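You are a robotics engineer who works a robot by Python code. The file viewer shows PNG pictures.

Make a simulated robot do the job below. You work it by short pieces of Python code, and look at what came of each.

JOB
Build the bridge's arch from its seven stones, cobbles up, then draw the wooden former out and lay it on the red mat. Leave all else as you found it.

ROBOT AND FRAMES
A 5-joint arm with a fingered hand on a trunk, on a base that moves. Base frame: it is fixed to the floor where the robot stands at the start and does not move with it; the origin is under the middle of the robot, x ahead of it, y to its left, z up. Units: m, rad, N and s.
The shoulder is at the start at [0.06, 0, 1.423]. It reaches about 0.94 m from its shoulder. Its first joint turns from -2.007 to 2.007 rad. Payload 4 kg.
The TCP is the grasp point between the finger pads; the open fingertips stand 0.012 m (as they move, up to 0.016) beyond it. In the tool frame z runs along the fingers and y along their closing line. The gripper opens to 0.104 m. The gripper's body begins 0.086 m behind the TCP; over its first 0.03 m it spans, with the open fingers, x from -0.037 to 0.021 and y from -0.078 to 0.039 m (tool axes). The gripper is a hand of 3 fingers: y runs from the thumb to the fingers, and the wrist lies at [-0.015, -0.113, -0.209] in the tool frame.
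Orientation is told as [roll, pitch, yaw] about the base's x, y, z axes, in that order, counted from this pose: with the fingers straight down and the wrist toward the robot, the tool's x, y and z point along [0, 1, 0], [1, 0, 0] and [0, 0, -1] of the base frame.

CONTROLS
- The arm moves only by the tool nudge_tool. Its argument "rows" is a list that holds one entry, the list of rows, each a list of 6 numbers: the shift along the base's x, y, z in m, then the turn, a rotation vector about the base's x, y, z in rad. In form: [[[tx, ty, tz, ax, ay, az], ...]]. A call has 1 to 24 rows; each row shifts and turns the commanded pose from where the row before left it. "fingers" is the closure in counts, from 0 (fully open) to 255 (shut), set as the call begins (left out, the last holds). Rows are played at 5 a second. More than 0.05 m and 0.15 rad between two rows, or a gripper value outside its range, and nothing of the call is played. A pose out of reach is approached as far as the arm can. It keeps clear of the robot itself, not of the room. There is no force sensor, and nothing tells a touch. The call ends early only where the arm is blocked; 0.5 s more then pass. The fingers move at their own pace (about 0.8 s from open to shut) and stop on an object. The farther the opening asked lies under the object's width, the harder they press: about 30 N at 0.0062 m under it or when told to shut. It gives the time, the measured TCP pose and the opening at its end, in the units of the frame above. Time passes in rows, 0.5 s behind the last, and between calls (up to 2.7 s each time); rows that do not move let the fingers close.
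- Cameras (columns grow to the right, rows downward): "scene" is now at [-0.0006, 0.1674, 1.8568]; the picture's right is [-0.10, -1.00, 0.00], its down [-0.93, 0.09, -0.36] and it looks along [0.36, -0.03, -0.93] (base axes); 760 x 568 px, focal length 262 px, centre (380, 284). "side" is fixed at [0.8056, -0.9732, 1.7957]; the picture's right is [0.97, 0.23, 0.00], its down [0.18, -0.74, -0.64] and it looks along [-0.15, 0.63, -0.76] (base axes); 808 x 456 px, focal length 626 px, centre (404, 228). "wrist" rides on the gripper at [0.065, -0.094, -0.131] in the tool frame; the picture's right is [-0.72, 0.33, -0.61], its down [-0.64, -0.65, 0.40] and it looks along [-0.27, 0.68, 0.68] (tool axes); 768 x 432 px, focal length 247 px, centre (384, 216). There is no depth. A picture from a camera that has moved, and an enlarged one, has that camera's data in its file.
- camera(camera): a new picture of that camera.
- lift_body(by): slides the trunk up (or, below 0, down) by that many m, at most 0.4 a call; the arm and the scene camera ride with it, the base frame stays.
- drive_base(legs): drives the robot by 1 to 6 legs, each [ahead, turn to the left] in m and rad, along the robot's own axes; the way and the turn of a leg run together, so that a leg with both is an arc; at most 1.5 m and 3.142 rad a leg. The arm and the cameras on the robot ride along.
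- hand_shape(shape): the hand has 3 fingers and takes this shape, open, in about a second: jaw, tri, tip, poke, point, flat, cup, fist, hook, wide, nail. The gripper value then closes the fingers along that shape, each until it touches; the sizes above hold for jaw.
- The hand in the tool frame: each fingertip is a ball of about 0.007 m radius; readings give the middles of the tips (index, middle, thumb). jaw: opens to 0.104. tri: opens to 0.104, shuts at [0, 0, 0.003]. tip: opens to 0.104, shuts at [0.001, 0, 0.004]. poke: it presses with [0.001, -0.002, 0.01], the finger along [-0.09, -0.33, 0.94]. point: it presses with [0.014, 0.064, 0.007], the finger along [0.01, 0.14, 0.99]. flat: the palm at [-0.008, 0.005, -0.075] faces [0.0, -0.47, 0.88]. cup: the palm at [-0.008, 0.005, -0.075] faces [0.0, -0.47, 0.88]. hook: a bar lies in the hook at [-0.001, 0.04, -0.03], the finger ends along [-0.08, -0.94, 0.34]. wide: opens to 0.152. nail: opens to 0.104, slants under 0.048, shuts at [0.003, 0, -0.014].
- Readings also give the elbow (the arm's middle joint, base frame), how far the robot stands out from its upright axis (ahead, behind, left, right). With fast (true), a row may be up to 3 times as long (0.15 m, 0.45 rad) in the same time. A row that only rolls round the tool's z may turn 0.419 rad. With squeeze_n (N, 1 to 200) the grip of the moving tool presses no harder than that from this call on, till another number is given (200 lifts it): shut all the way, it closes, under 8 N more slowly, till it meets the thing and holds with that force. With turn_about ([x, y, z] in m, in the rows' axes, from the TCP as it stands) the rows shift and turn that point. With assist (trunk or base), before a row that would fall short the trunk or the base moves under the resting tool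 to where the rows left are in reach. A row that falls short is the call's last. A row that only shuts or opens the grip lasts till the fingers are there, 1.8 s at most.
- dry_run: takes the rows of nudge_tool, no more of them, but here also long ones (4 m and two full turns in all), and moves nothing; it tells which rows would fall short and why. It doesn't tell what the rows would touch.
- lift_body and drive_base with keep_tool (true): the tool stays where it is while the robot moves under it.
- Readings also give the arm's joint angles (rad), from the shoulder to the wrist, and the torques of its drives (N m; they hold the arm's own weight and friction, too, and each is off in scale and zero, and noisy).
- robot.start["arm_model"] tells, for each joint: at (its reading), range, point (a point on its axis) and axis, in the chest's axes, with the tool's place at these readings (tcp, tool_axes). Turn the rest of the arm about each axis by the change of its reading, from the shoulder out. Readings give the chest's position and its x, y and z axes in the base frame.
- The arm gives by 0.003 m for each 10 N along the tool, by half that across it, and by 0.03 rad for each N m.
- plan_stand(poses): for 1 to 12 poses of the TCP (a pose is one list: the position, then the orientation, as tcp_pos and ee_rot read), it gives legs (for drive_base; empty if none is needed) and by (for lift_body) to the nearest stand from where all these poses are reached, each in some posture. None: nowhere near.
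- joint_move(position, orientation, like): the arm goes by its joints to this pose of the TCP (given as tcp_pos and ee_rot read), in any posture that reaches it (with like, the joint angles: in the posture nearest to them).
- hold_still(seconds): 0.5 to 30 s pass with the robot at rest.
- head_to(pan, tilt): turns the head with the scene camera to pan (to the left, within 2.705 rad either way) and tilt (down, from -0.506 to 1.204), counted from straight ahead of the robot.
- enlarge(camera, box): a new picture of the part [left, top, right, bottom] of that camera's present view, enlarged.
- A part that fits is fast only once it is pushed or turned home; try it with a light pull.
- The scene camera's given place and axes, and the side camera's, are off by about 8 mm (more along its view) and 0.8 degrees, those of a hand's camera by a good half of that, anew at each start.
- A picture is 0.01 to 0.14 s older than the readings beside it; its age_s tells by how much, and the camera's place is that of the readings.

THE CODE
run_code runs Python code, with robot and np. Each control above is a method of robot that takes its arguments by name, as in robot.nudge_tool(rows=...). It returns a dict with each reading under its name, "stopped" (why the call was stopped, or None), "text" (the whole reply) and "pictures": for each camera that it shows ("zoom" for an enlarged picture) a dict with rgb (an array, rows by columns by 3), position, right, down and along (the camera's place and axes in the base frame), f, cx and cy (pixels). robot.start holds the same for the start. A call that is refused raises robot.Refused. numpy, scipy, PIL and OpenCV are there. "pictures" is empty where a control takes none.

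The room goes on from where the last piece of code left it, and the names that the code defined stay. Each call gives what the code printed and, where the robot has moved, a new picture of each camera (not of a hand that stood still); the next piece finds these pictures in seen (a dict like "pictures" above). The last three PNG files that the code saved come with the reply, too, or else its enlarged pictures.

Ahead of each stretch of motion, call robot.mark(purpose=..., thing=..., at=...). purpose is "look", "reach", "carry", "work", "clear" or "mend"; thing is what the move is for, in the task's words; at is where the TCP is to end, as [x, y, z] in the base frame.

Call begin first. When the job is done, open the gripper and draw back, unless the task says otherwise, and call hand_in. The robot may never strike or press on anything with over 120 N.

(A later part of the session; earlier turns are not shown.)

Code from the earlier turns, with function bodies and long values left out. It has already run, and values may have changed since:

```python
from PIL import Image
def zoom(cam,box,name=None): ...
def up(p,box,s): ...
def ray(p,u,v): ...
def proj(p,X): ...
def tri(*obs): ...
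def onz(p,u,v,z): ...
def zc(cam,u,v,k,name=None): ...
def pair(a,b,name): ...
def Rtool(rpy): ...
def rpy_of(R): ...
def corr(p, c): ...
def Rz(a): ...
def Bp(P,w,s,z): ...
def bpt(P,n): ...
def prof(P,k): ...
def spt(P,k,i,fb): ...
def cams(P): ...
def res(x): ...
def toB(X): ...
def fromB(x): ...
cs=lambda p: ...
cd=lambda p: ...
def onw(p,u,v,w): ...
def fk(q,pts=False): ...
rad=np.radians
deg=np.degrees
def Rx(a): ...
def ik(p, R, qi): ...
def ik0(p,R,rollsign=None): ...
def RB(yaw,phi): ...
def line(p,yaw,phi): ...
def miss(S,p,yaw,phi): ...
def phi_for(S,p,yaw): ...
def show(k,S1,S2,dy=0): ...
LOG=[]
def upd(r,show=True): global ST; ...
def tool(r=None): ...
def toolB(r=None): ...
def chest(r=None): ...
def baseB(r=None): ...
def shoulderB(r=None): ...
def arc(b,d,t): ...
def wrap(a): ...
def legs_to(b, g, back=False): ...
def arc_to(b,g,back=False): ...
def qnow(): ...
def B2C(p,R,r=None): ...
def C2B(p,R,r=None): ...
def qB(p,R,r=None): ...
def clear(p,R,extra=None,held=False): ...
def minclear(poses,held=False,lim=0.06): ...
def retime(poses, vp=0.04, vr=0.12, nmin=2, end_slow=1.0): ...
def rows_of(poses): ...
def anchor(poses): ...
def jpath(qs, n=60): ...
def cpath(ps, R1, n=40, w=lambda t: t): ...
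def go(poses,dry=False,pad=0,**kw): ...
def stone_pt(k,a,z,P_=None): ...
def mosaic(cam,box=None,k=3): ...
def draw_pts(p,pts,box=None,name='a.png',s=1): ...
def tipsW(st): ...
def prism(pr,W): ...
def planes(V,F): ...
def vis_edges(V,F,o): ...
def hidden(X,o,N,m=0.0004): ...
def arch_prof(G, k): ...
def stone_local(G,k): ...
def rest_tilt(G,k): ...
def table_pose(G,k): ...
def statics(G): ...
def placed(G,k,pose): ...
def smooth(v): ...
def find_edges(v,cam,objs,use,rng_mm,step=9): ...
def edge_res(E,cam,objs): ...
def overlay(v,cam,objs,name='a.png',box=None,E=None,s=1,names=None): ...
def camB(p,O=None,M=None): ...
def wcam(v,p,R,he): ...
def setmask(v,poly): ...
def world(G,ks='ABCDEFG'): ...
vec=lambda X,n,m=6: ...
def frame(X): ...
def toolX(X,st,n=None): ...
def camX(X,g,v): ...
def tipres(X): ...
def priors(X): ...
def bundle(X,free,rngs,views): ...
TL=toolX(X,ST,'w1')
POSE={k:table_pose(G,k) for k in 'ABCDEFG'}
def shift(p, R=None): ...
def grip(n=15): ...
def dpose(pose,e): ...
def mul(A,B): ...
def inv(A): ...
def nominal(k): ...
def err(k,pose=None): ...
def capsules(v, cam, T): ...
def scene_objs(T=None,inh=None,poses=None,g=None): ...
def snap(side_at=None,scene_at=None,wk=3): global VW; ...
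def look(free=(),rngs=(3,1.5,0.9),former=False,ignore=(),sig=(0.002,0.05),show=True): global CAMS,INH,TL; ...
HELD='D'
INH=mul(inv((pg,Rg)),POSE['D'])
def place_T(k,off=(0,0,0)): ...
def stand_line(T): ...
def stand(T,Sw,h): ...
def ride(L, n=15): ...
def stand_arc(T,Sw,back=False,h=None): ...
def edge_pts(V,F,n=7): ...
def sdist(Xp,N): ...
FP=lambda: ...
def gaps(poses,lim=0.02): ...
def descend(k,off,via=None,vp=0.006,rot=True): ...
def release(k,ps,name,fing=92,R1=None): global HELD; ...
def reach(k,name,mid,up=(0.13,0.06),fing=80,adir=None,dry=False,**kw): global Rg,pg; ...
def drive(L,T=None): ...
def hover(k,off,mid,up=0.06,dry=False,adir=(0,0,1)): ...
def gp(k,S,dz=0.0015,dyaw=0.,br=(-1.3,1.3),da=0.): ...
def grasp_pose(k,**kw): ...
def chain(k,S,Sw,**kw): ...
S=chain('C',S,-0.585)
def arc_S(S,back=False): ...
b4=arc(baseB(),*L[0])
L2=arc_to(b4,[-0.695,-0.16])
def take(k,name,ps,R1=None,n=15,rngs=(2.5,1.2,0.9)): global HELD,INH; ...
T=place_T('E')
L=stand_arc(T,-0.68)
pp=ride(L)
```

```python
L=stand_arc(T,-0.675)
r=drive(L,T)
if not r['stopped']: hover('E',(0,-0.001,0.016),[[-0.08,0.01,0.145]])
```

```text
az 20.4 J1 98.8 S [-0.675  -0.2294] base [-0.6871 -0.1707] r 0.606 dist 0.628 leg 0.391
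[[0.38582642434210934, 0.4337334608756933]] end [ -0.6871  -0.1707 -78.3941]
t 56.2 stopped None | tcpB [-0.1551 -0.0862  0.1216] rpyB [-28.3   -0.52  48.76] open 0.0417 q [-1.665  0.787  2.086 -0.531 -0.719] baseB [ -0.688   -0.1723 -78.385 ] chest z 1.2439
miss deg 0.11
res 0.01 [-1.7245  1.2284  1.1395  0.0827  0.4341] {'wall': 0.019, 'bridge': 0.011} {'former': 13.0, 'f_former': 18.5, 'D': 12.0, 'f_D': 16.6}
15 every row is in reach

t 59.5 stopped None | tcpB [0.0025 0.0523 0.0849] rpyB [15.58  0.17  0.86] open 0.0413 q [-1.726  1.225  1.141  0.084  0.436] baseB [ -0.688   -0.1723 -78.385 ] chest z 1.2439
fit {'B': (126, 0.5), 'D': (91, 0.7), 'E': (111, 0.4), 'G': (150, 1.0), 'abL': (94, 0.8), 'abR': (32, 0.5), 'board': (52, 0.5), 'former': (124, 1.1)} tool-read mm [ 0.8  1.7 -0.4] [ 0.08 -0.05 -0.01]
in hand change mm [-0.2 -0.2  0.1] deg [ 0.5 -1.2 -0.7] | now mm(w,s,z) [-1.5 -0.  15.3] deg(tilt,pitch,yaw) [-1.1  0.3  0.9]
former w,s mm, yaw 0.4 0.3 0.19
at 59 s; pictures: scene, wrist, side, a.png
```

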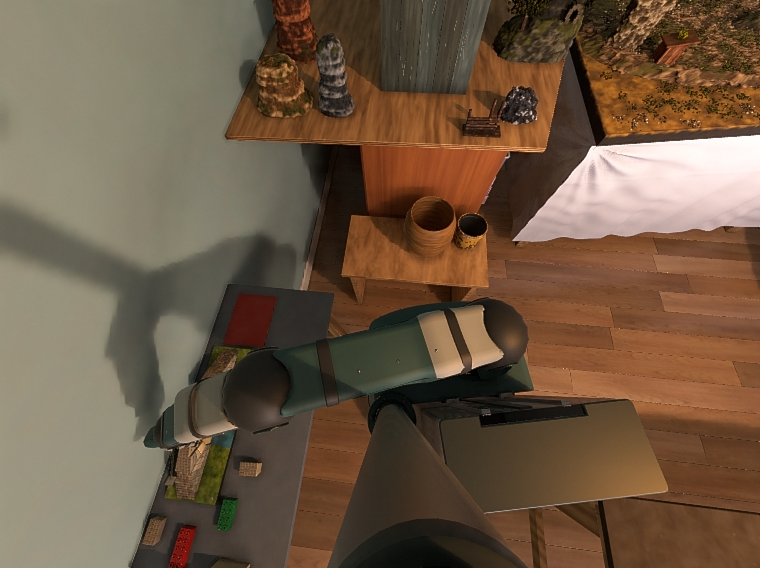

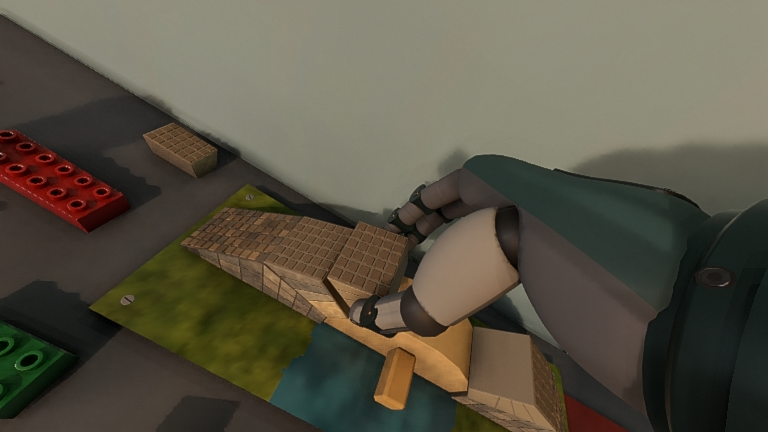

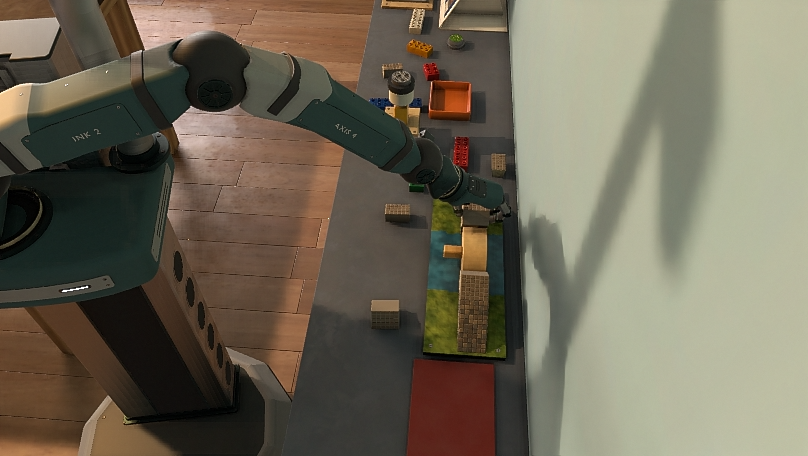

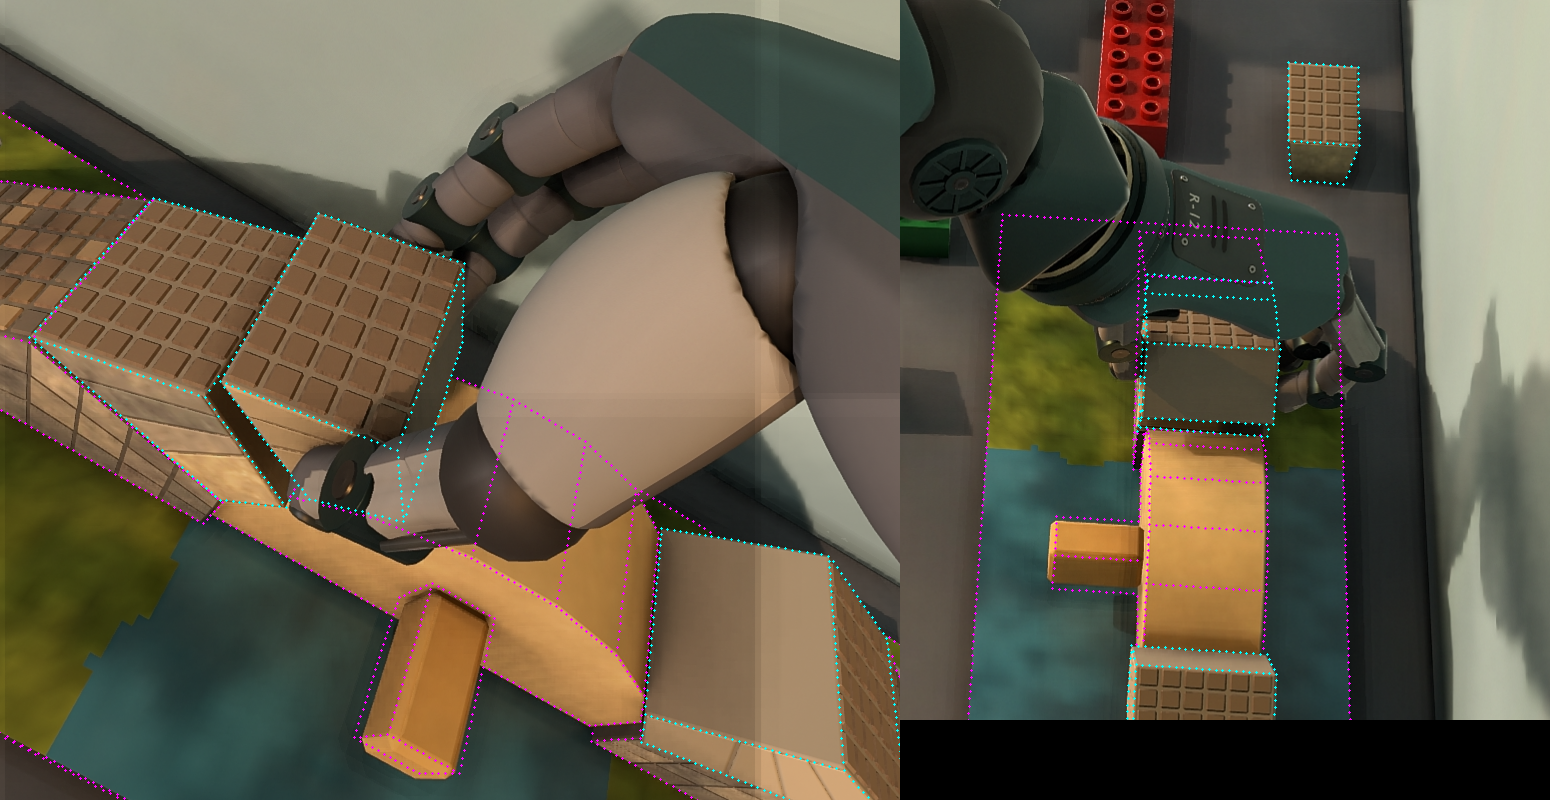

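```python
r=descend('E',(0.0002,0.0002,0.0),rot=False); print(r['joint torques'],LOG[-2]['joint torques'],r['fingertips'])
snap(side_at=toolB()[0]); look(free=['D'],former=True,rngs=(1.5,0.9),sig=(0.001,0.01))
```

```text
move mm [  1.7   0.2 -15.3] rot [-0.07 -0.03 -0.06] residual 0.09
t 61.0 stopped None | tcpB [0.0057 0.0532 0.0695] rpyB [15.58  0.06  0.86] open 0.0412 q [-1.726  1.265  1.108  0.075  0.436] baseB [ -0.6881  -0.1724 -78.3903] chest z 1.2439
[-1.02, -23.97, -0.36, -6.66, 0.09, -0.85, -0.01] [-0.42, -24.71, -0.39, -7.2, 0.12, -1.05, -0.04] [[0.006, 0.0247, 0.0043], [-0.011, 0.0261, 0.004], [0.0011, -0.0346, 0.0026]]
fit {'B': (132, 0.5), 'D': (92, 0.4), 'E': (112, 0.5), 'G': (157, 1.2), 'abL': (95, 0.6), 'abR': (30, 0.9), 'board': (49, 0.8), 'former': (118, 1.1)} tool-read mm [-1.1  0.8 -0.1] [ 0.11 -0.02  0.01]
in hand change mm [0.5 0.4 0.8] deg [-1.4  0.1  1.8] | now mm(w,s,z) [ 0.3  0.7 -0.5] deg(tilt,pitch,yaw) [-0.9 -0.6 -1.2]
D mm(w,s,z) [ 0.3  0.5 -0.3] deg(tilt,pitch,yaw) [-0.5 -0.6 -1.1]
former w,s mm, yaw 0.4 0.2 0.19
at 61 s; pictures: scene, wrist, side, a.png
```

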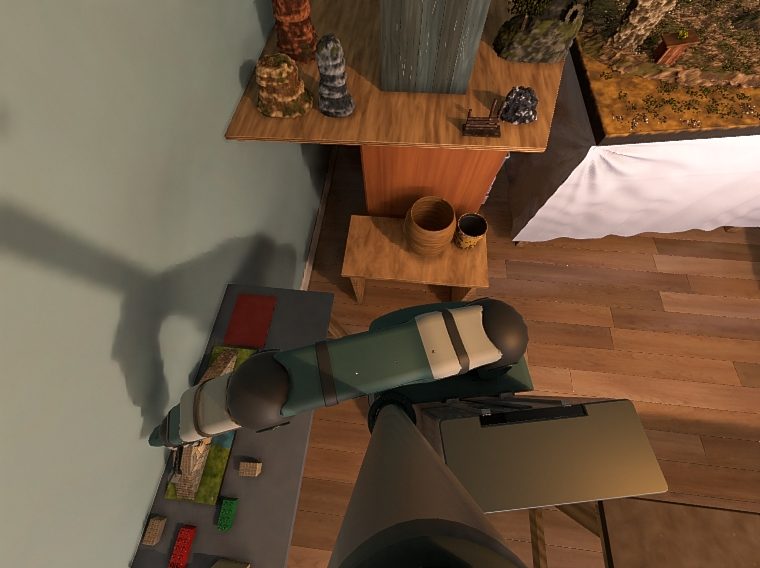

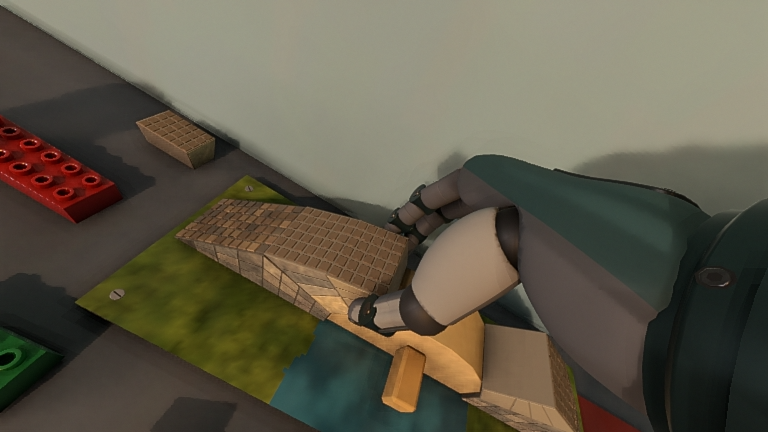

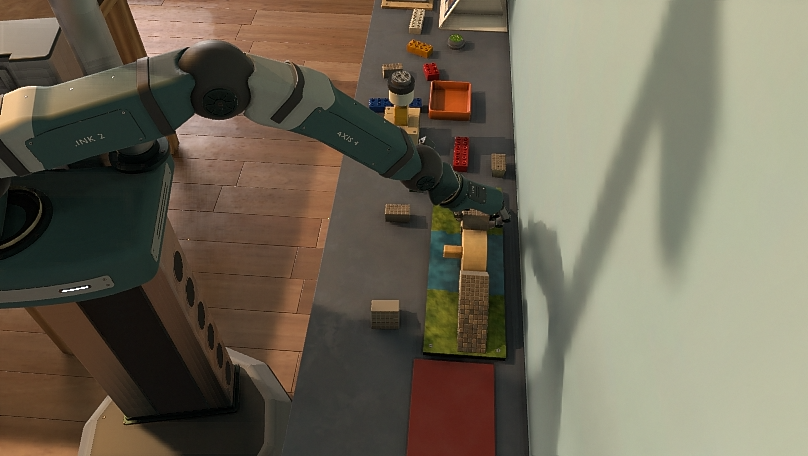

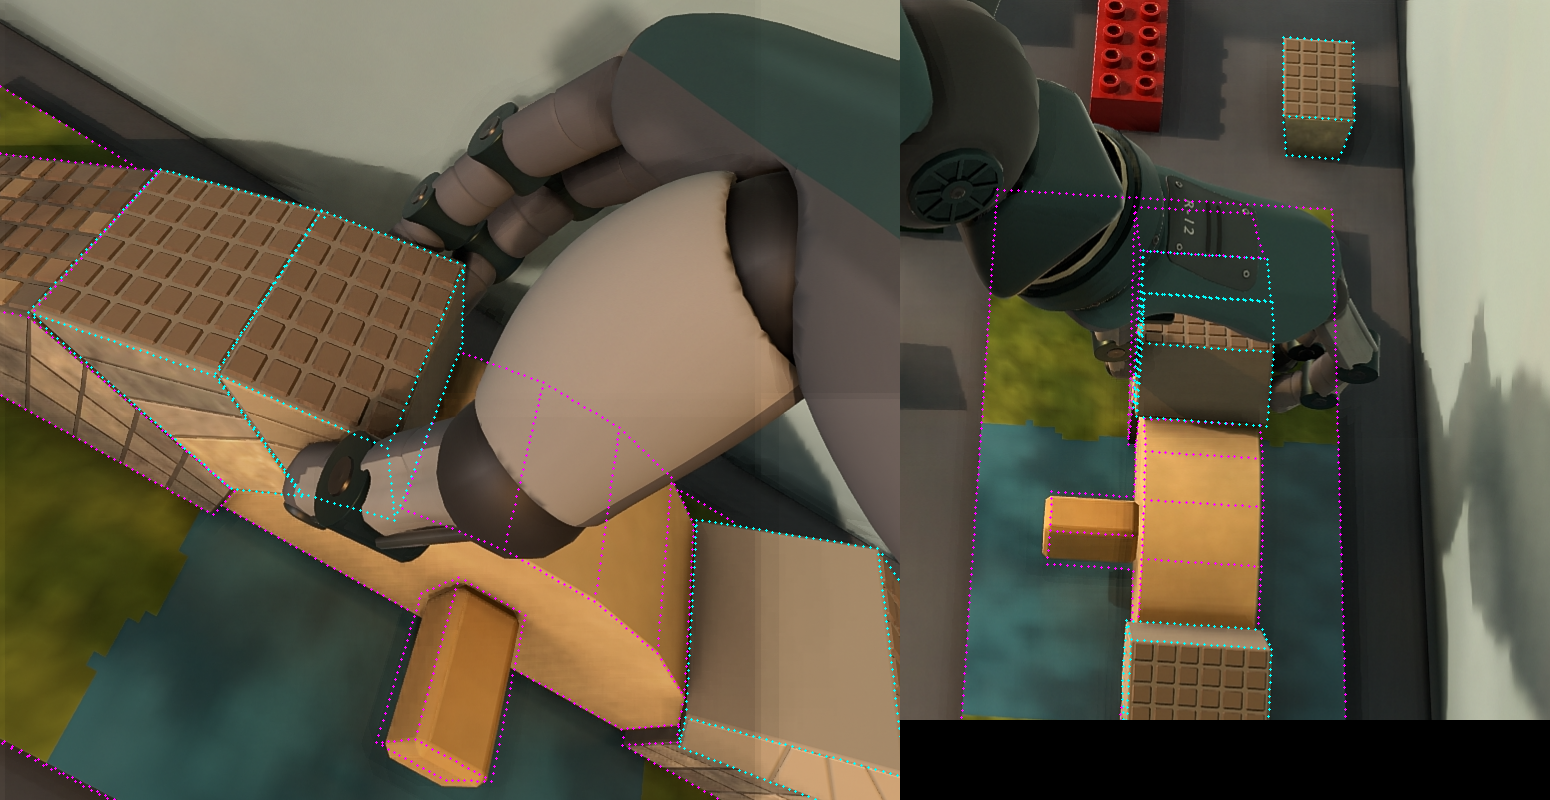

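```python
POSE['E']=(nominal('E')[0]+[0.0003,0.0003,-0.0002],Rz(rad(-0.8)))
r=release('E',[[-0.002,-0.003,0.04],[-0.02,-0.015,0.06]],'second left stone')
snap(side_at=[0,0.03,0.05]); look(free=['E','D'],former=True,rngs=(1.5,0.9),sig=(0.001,0.015))
import shutil; shutil.copy('a.png','c.png')
if np.linalg.norm(POSE['E'][0]-nominal('E')[0])<0.002:
    reach('F','second right stone',[[-0.08,-0.03,0.15]],up=(0.11,0.05),fing=92,dz=0.001)
```

```text
t 63.3 stopped None | tcpB [-0.0138  0.0385  0.1293] rpyB [15.36  0.    0.57] open 0.0697 q [-1.717  1.066  1.328  0.054  0.428] baseB [ -0.688   -0.1724 -78.3903] chest z 1.2439
fit {'B': (73, 0.8), 'C': (30, 5.9), 'D': (73, 1.2), 'E': (164, 0.4), 'G': (170, 1.1), 'abL': (107, 0.7), 'abR': (84, 1.0), 'board': (51, 1.8), 'former': (104, 1.1)} tool-read mm [-1.8  0.6 -1. ] [ 0.02 -0.12 -0.  ]
E mm(w,s,z) [-0.5 -0.1 -0.2] deg(tilt,pitch,yaw) [ 0.7 -0.1 -0.5]
D mm(w,s,z) [ 0.3  0.8 -1.5] deg(tilt,pitch,yaw) [-1.7 -1.4 -0.4]
former w,s mm, yaw 0.3 -0.3 0.23
phi 3.5 [-0.1567 -0.129   0.0069] q [-1.527   1.0819  1.8907 -0.4795  0.1021] res 0.0 {'table': 0.005, 'wall': 0.038, 'bridge': 0.049, 'board': 0.023} {'f_board': 13.1, 'f_F': 5.6}
11 every row is in reach

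t 65.7 stopped None | tcpB [-0.1573 -0.1298  0.0068] rpyB [ 3.78 -0.06  4.3 ] open 0.0697 q [-1.529  1.08   1.894 -0.483  0.11 ] baseB [ -0.6881  -0.1723 -78.3903] chest z 1.2439
fit {'C': (29, 1.5), 'D': (7, 3.0), 'F': (124, 0.5), 'G': (94, 1.7), 'abL': (11, 0.7), 'abR': (33, 1.4), 'board': (36, 0.3), 'former': (95, 0.5)} tool-read mm [-0.   1.8 -0.9] [ 0.08 -0.16  0.06]
tool - target mm [-0.6  1.  -1. ]
at 66 s; pictures: scene, wrist, side, c.png, a.png
```

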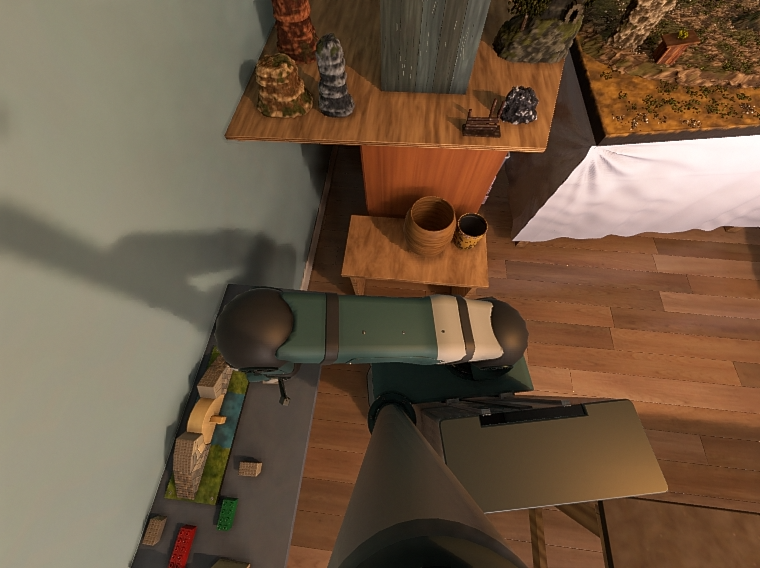

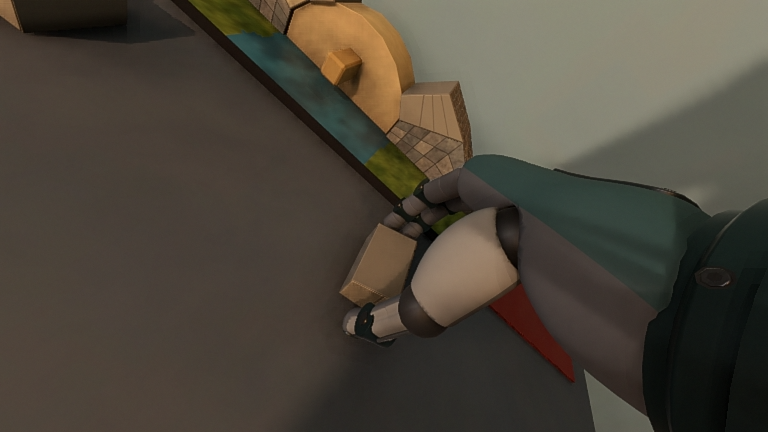

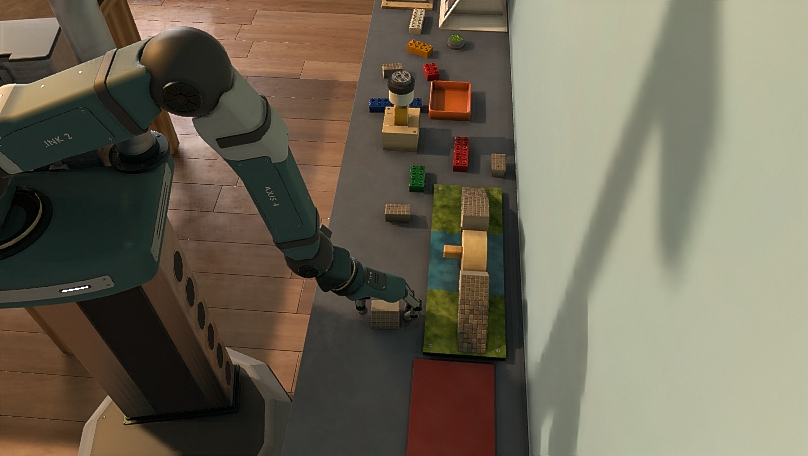

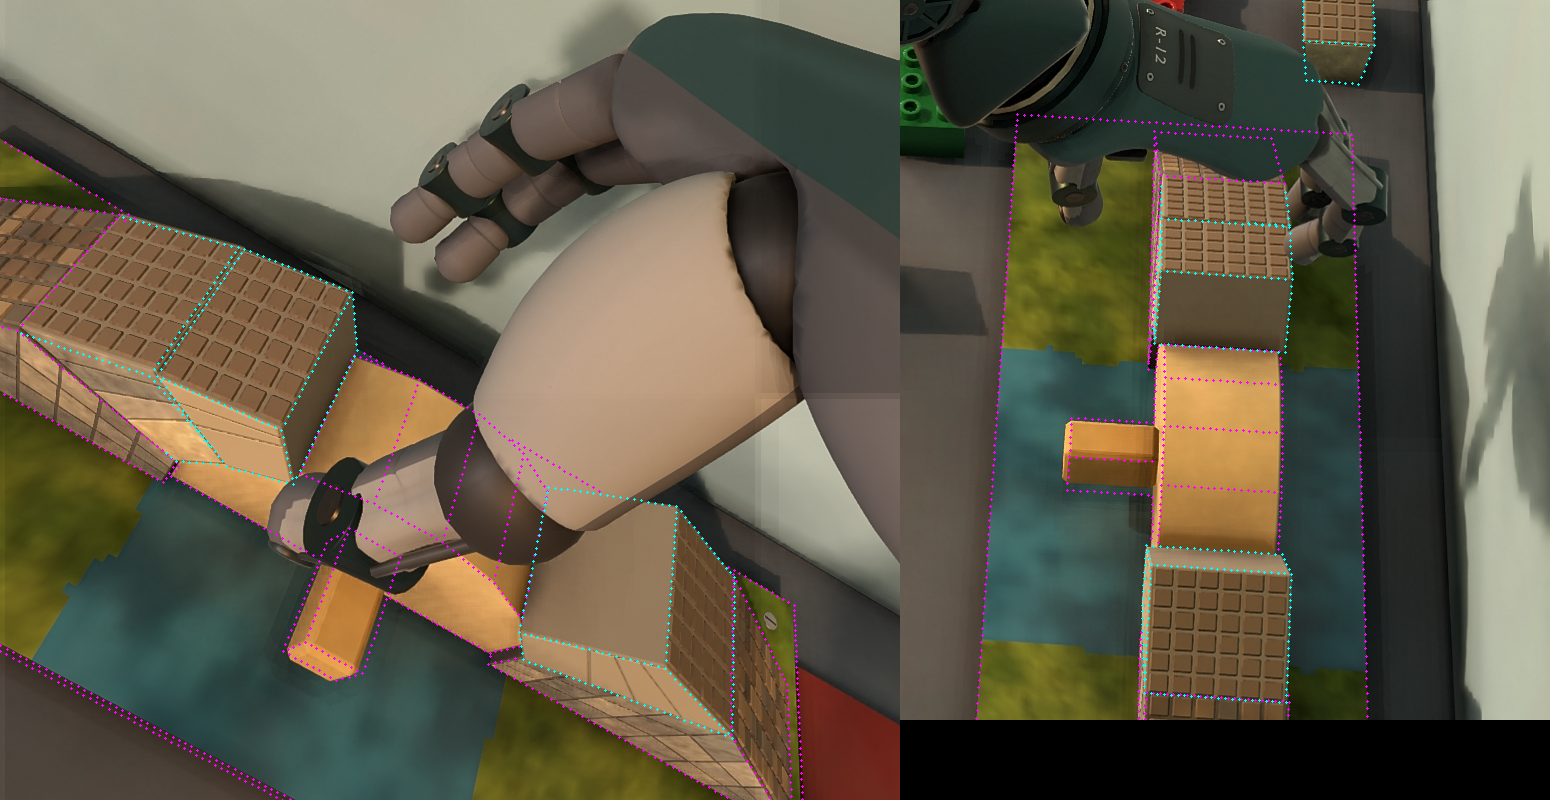

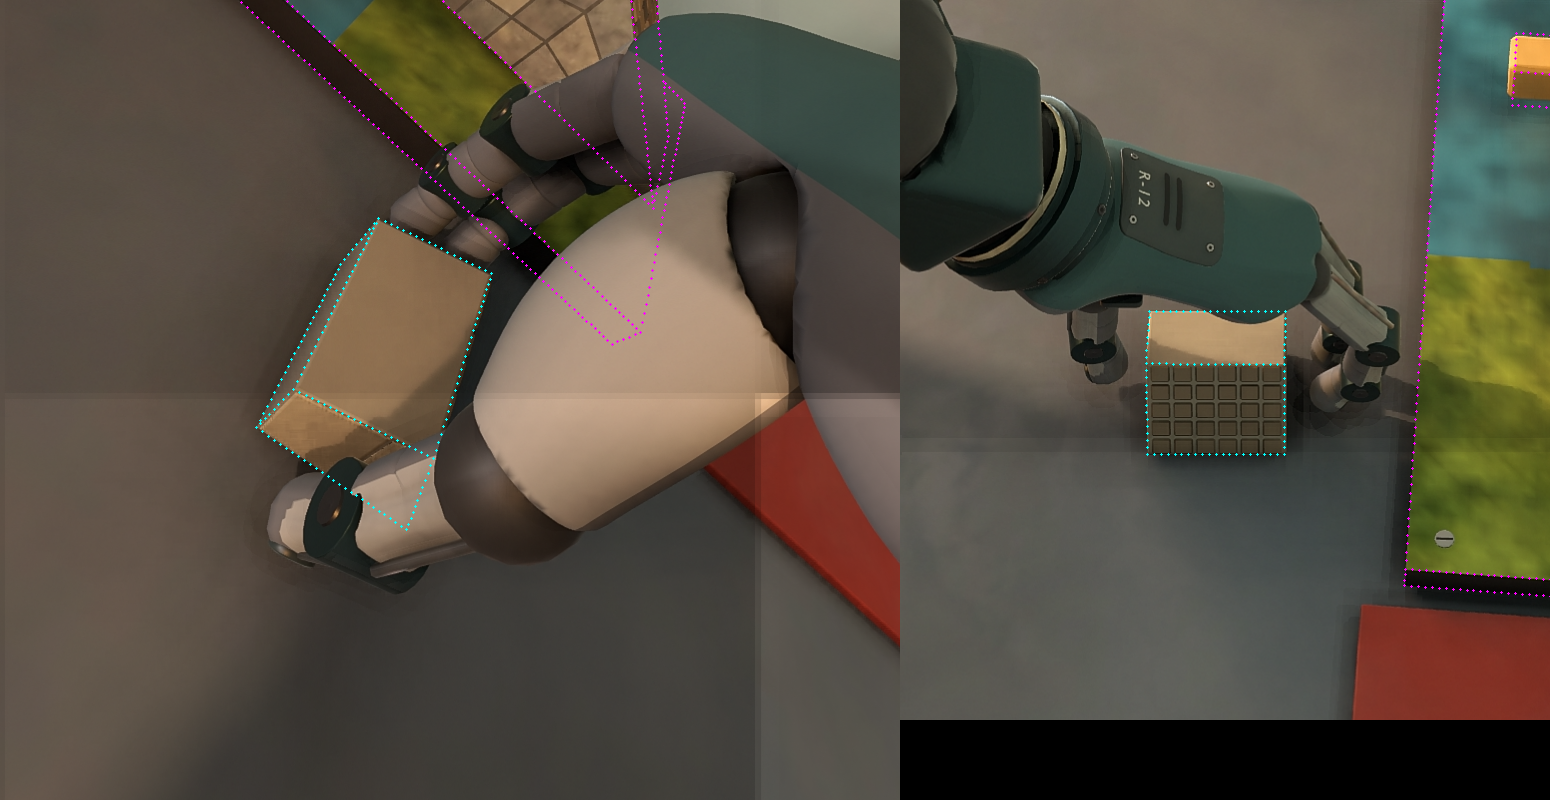

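```python
POSE['D']=(nominal('D')[0]+[0.0003,0.0004,0.0001],Rz(rad(-0.7))); POSE['E']=(nominal('E')[0]+[-0.0002,0.0001,-0.0001],Rz(rad(-0.6)))
Image.fromarray(VW[0]['rgb'][0:560,750:1550]).save('b.png')
take('F','second right stone',[[0,0,0.07],[0.01,0.0,0.115]])
T=place_T('F'); L=stand_arc(T,-0.59,back=True); pp=ride(L); print(minclear(pp,True,0.1),pp[-1][0])
```

```text
t 67.4 stopped None | tcpB [-0.1575 -0.13    0.0067] rpyB [ 3.78 -0.06  4.3 ] open 0.0445 q [-1.529  1.08   1.894 -0.483  0.11 ] baseB [ -0.688   -0.1724 -78.385 ] chest z 1.2439
[[0.0071, 0.0276, 0.0034], [-0.011, 0.0274, 0.0034], [0.0003, -0.032, 0.0028]]
{'table': 0.005, 'bridge': 0.06, 'board': 0.024}
t 69.0 stopped None | tcpB [-0.149  -0.1296  0.1225] rpyB [ 3.67 -0.17  4.18] open 0.0438 q [-1.525  0.766  2.018 -0.293  0.106] baseB [ -0.6882  -0.1723 -78.385 ] chest z 1.2439
fit {'B': (18, 1.3), 'C': (160, 0.5), 'D': (78, 1.5), 'E': (87, 0.7), 'F': (121, 0.5), 'G': (85, 0.7), 'abL': (70, 1.3), 'abR': (44, 1.0), 'board': (56, 0.3), 'former': (74, 1.3)} tool-read mm [ 0.4  1.1 -0.4] [ 0.06 -0.09 -0.04]
in hand change mm [-0.2 -0.5  0.4] deg [0.7 1.3 0.1] | now mm(w,s,z) [-151.2  -76.5   54.8] deg(tilt,pitch,yaw) [45.8  2.3  3.7]
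place [ 0.0027 -0.0496  0.0643] [-42.1677  -0.7027   0.6079]
az -40.8 J1 81.6 S [-0.59    0.4885] base [-0.5579  0.5391] r 0.628 dist 0.660 leg 0.904
[[-0.7413984099581125, -0.7678275006135244]] end [  -0.5579    0.5391 -122.3782]
{'table': 0.099, 'applic': 0.085, 'bridge': 0.089, 'green': 0.076, 'board': 0.099} [-0.1403  0.1954  0.1225]
at 69 s; pictures: scene, wrist, side, b.png, a.png
```

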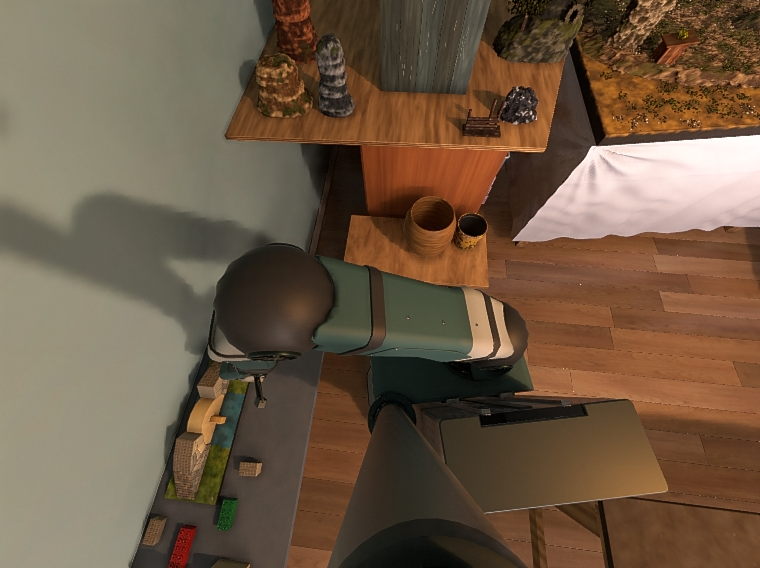

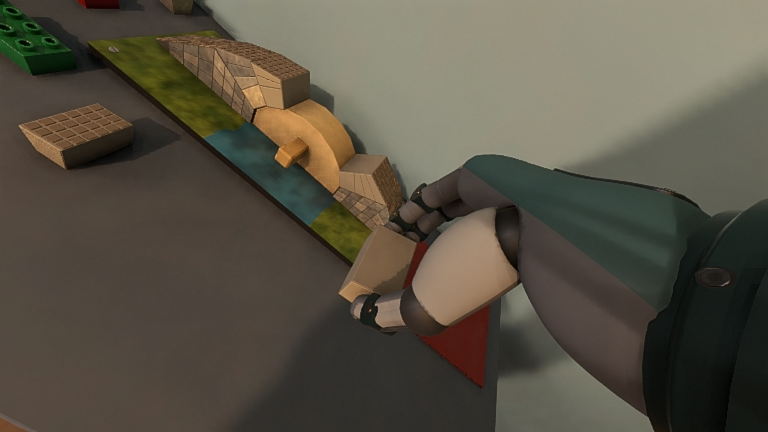

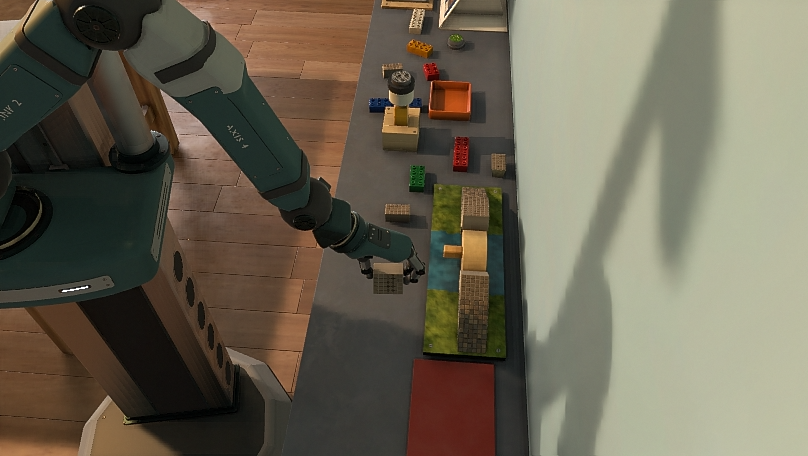

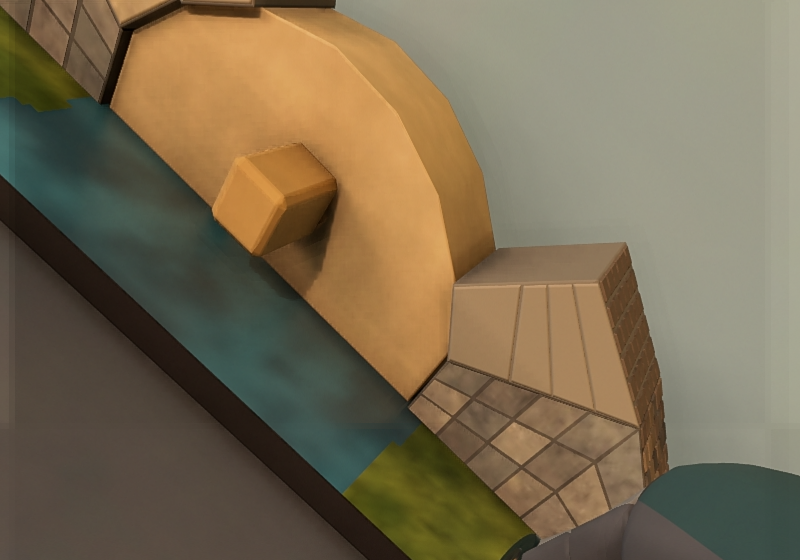

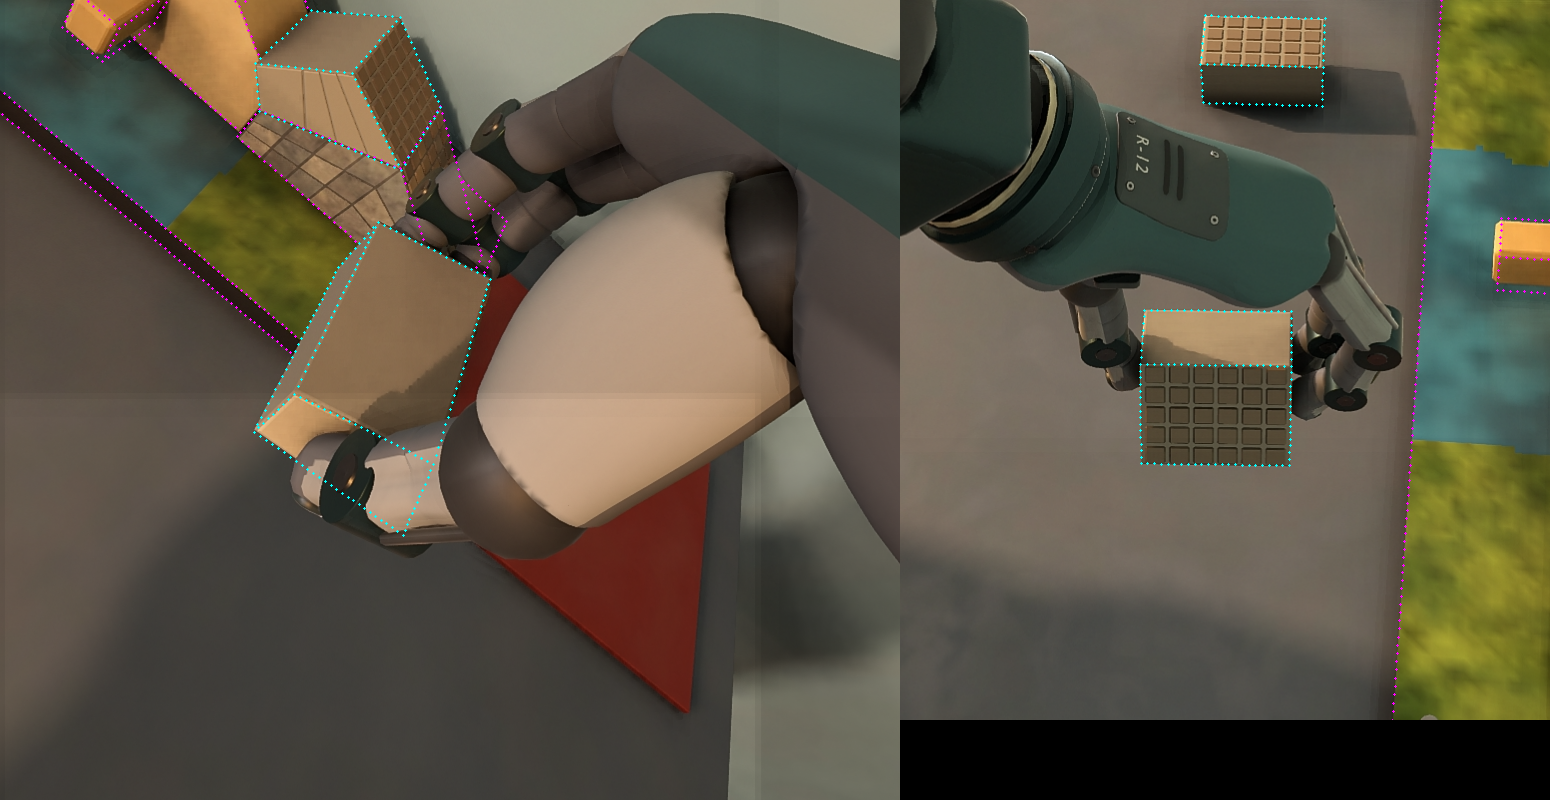

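```python
L=stand_arc(T,-0.597,back=True)
r=drive(L,T)
if not r['stopped']: hover('F',(0,0.001,0.016),[[-0.09,0.03,0.15]])
```

```text
az -40.8 J1 80.1 S [-0.597   0.4945] base [-0.5662  0.546 ] r 0.637 dist 0.669 leg 0.912
[[-0.7456003265888579, -0.7419751596171693]] end [  -0.5662    0.546  -120.897 ]
t 73.6 stopped None | tcpB [-0.1375  0.213   0.1226] rpyB [  3.61  -0.06 -38.22] open 0.0435 q [-1.525  0.766  2.014 -0.291  0.106] baseB [  -0.5673    0.5452 -120.8015] chest z 1.2423
miss deg 0.12
res 0.12 [-1.3996  1.4225  0.8456 -0.0732 -0.9729] {'wall': 0.022, 'bridge': 0.008} {'former': 12.2, 'f_former': 14.8, 'G': 12.1}
15 every row is in reach

t 76.7 stopped None | tcpB [ 0.0017 -0.0493  0.0807] rpyB [-42.11  -0.92   0.63] open 0.0435 q [-1.4    1.419  0.857 -0.084 -0.974] baseB [  -0.5671    0.5453 -120.8089] chest z 1.2423
fit {'D': (51, 1.0), 'E': (118, 0.6), 'F': (107, 0.5), 'G': (124, 1.0), 'abL': (21, 0.2), 'abR': (71, 0.8), 'board': (33, 0.4), 'former': (127, 0.5)} tool-read mm [-0.6  1.  -0.8] [-0.17  0.   -0.12]
in hand change mm [ 1.1 -0.1  0. ] deg [-0.5 -0.2  1.2] | now mm(w,s,z) [-1.7  2.  14.8] deg(tilt,pitch,yaw) [-0.3 -1.4 -0.6]
former w,s mm, yaw 0.6 -0.4 -0.14
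at 77 s; pictures: scene, wrist, side, a.png
```

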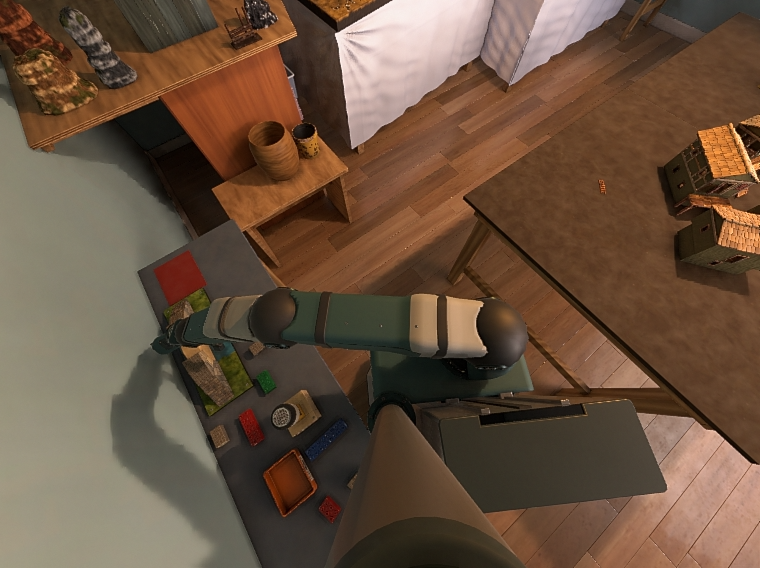

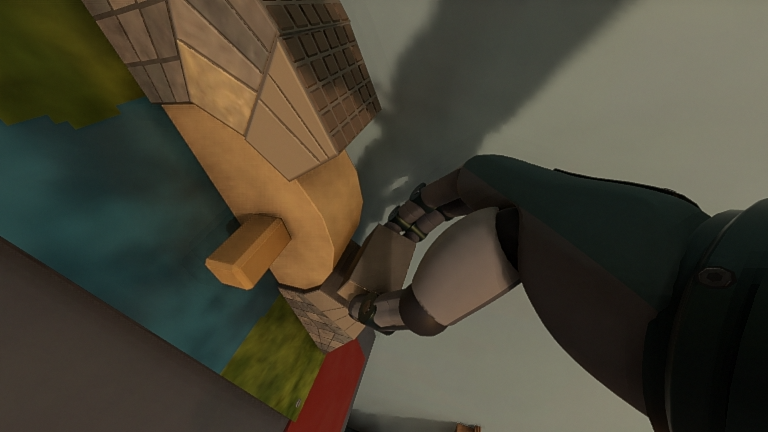

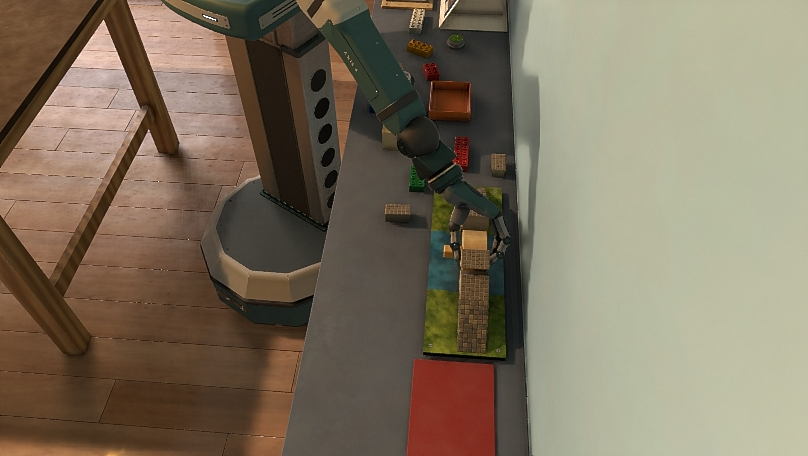

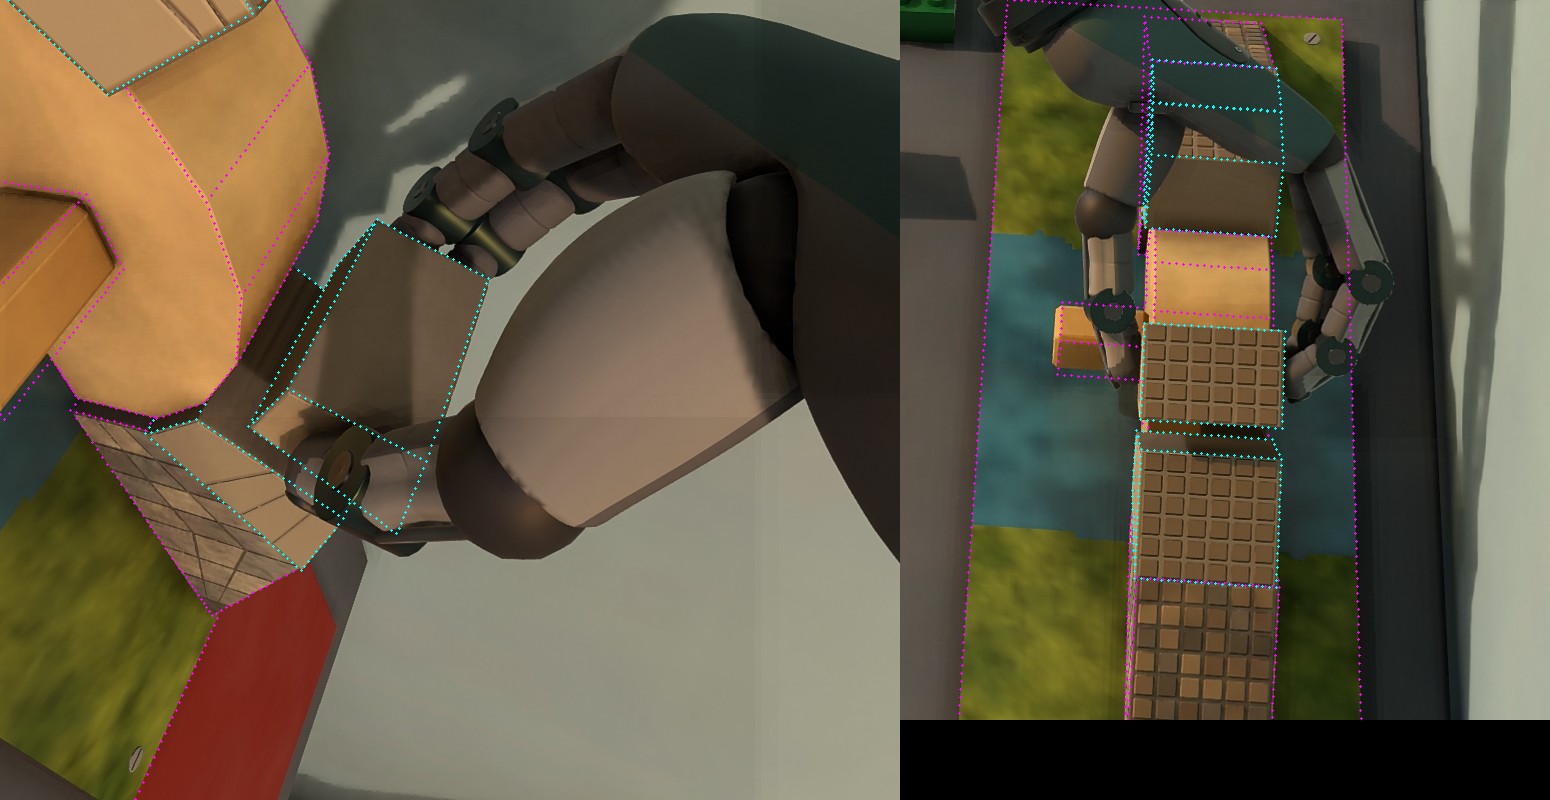

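```python
r=descend('F',(-0.0003,-0.0003,0.0),via=(0,0,0.006),rot=True); print(r['joint torques'],LOG[-2]['joint torques'],r['fingertips'])
snap(side_at=toolB()[0]); look(former=True,rngs=(1.5,0.9))
```

```text
move mm [  1.4  -2.3 -14.8] rot [0.17 1.43 0.46] residual 0.2
t 78.2 stopped None | tcpB [ 0.0031 -0.0506  0.0659] rpyB [-41.71   0.69   1.2 ] open 0.0434 q [-1.398  1.478  0.764 -0.024 -0.986] baseB [  -0.5671    0.5453 -120.8089] chest z 1.2423
[-0.55, -24.68, -0.34, -7.57, 0.12, -1.27, -0.05] [-0.76, -25.5, -0.39, -7.66, 0.13, -1.19, 0.01] [[0.0066, 0.0271, 0.0039], [-0.0114, 0.028, 0.0029], [0.0009, -0.0322, 0.0026]]
fit {'D': (48, 1.0), 'E': (110, 0.8), 'F': (76, 0.5), 'G': (100, 1.1), 'abL': (19, 0.6), 'abR': (78, 0.7), 'board': (29, 0.4), 'former': (137, 0.6)} tool-read mm [-0.4  0.2 -0.6] [-0.07  0.01 -0.19]
in hand change mm [0.2 0.1 0.4] deg [-0.7  0.  -0.5] | now mm(w,s,z) [-0.  -0.2 -0.2] deg(tilt,pitch,yaw) [0.3 0.1 0.7]
former w,s mm, yaw 0.5 -0.4 -0.05
at 78 s; pictures: scene, wrist, side, a.png
```

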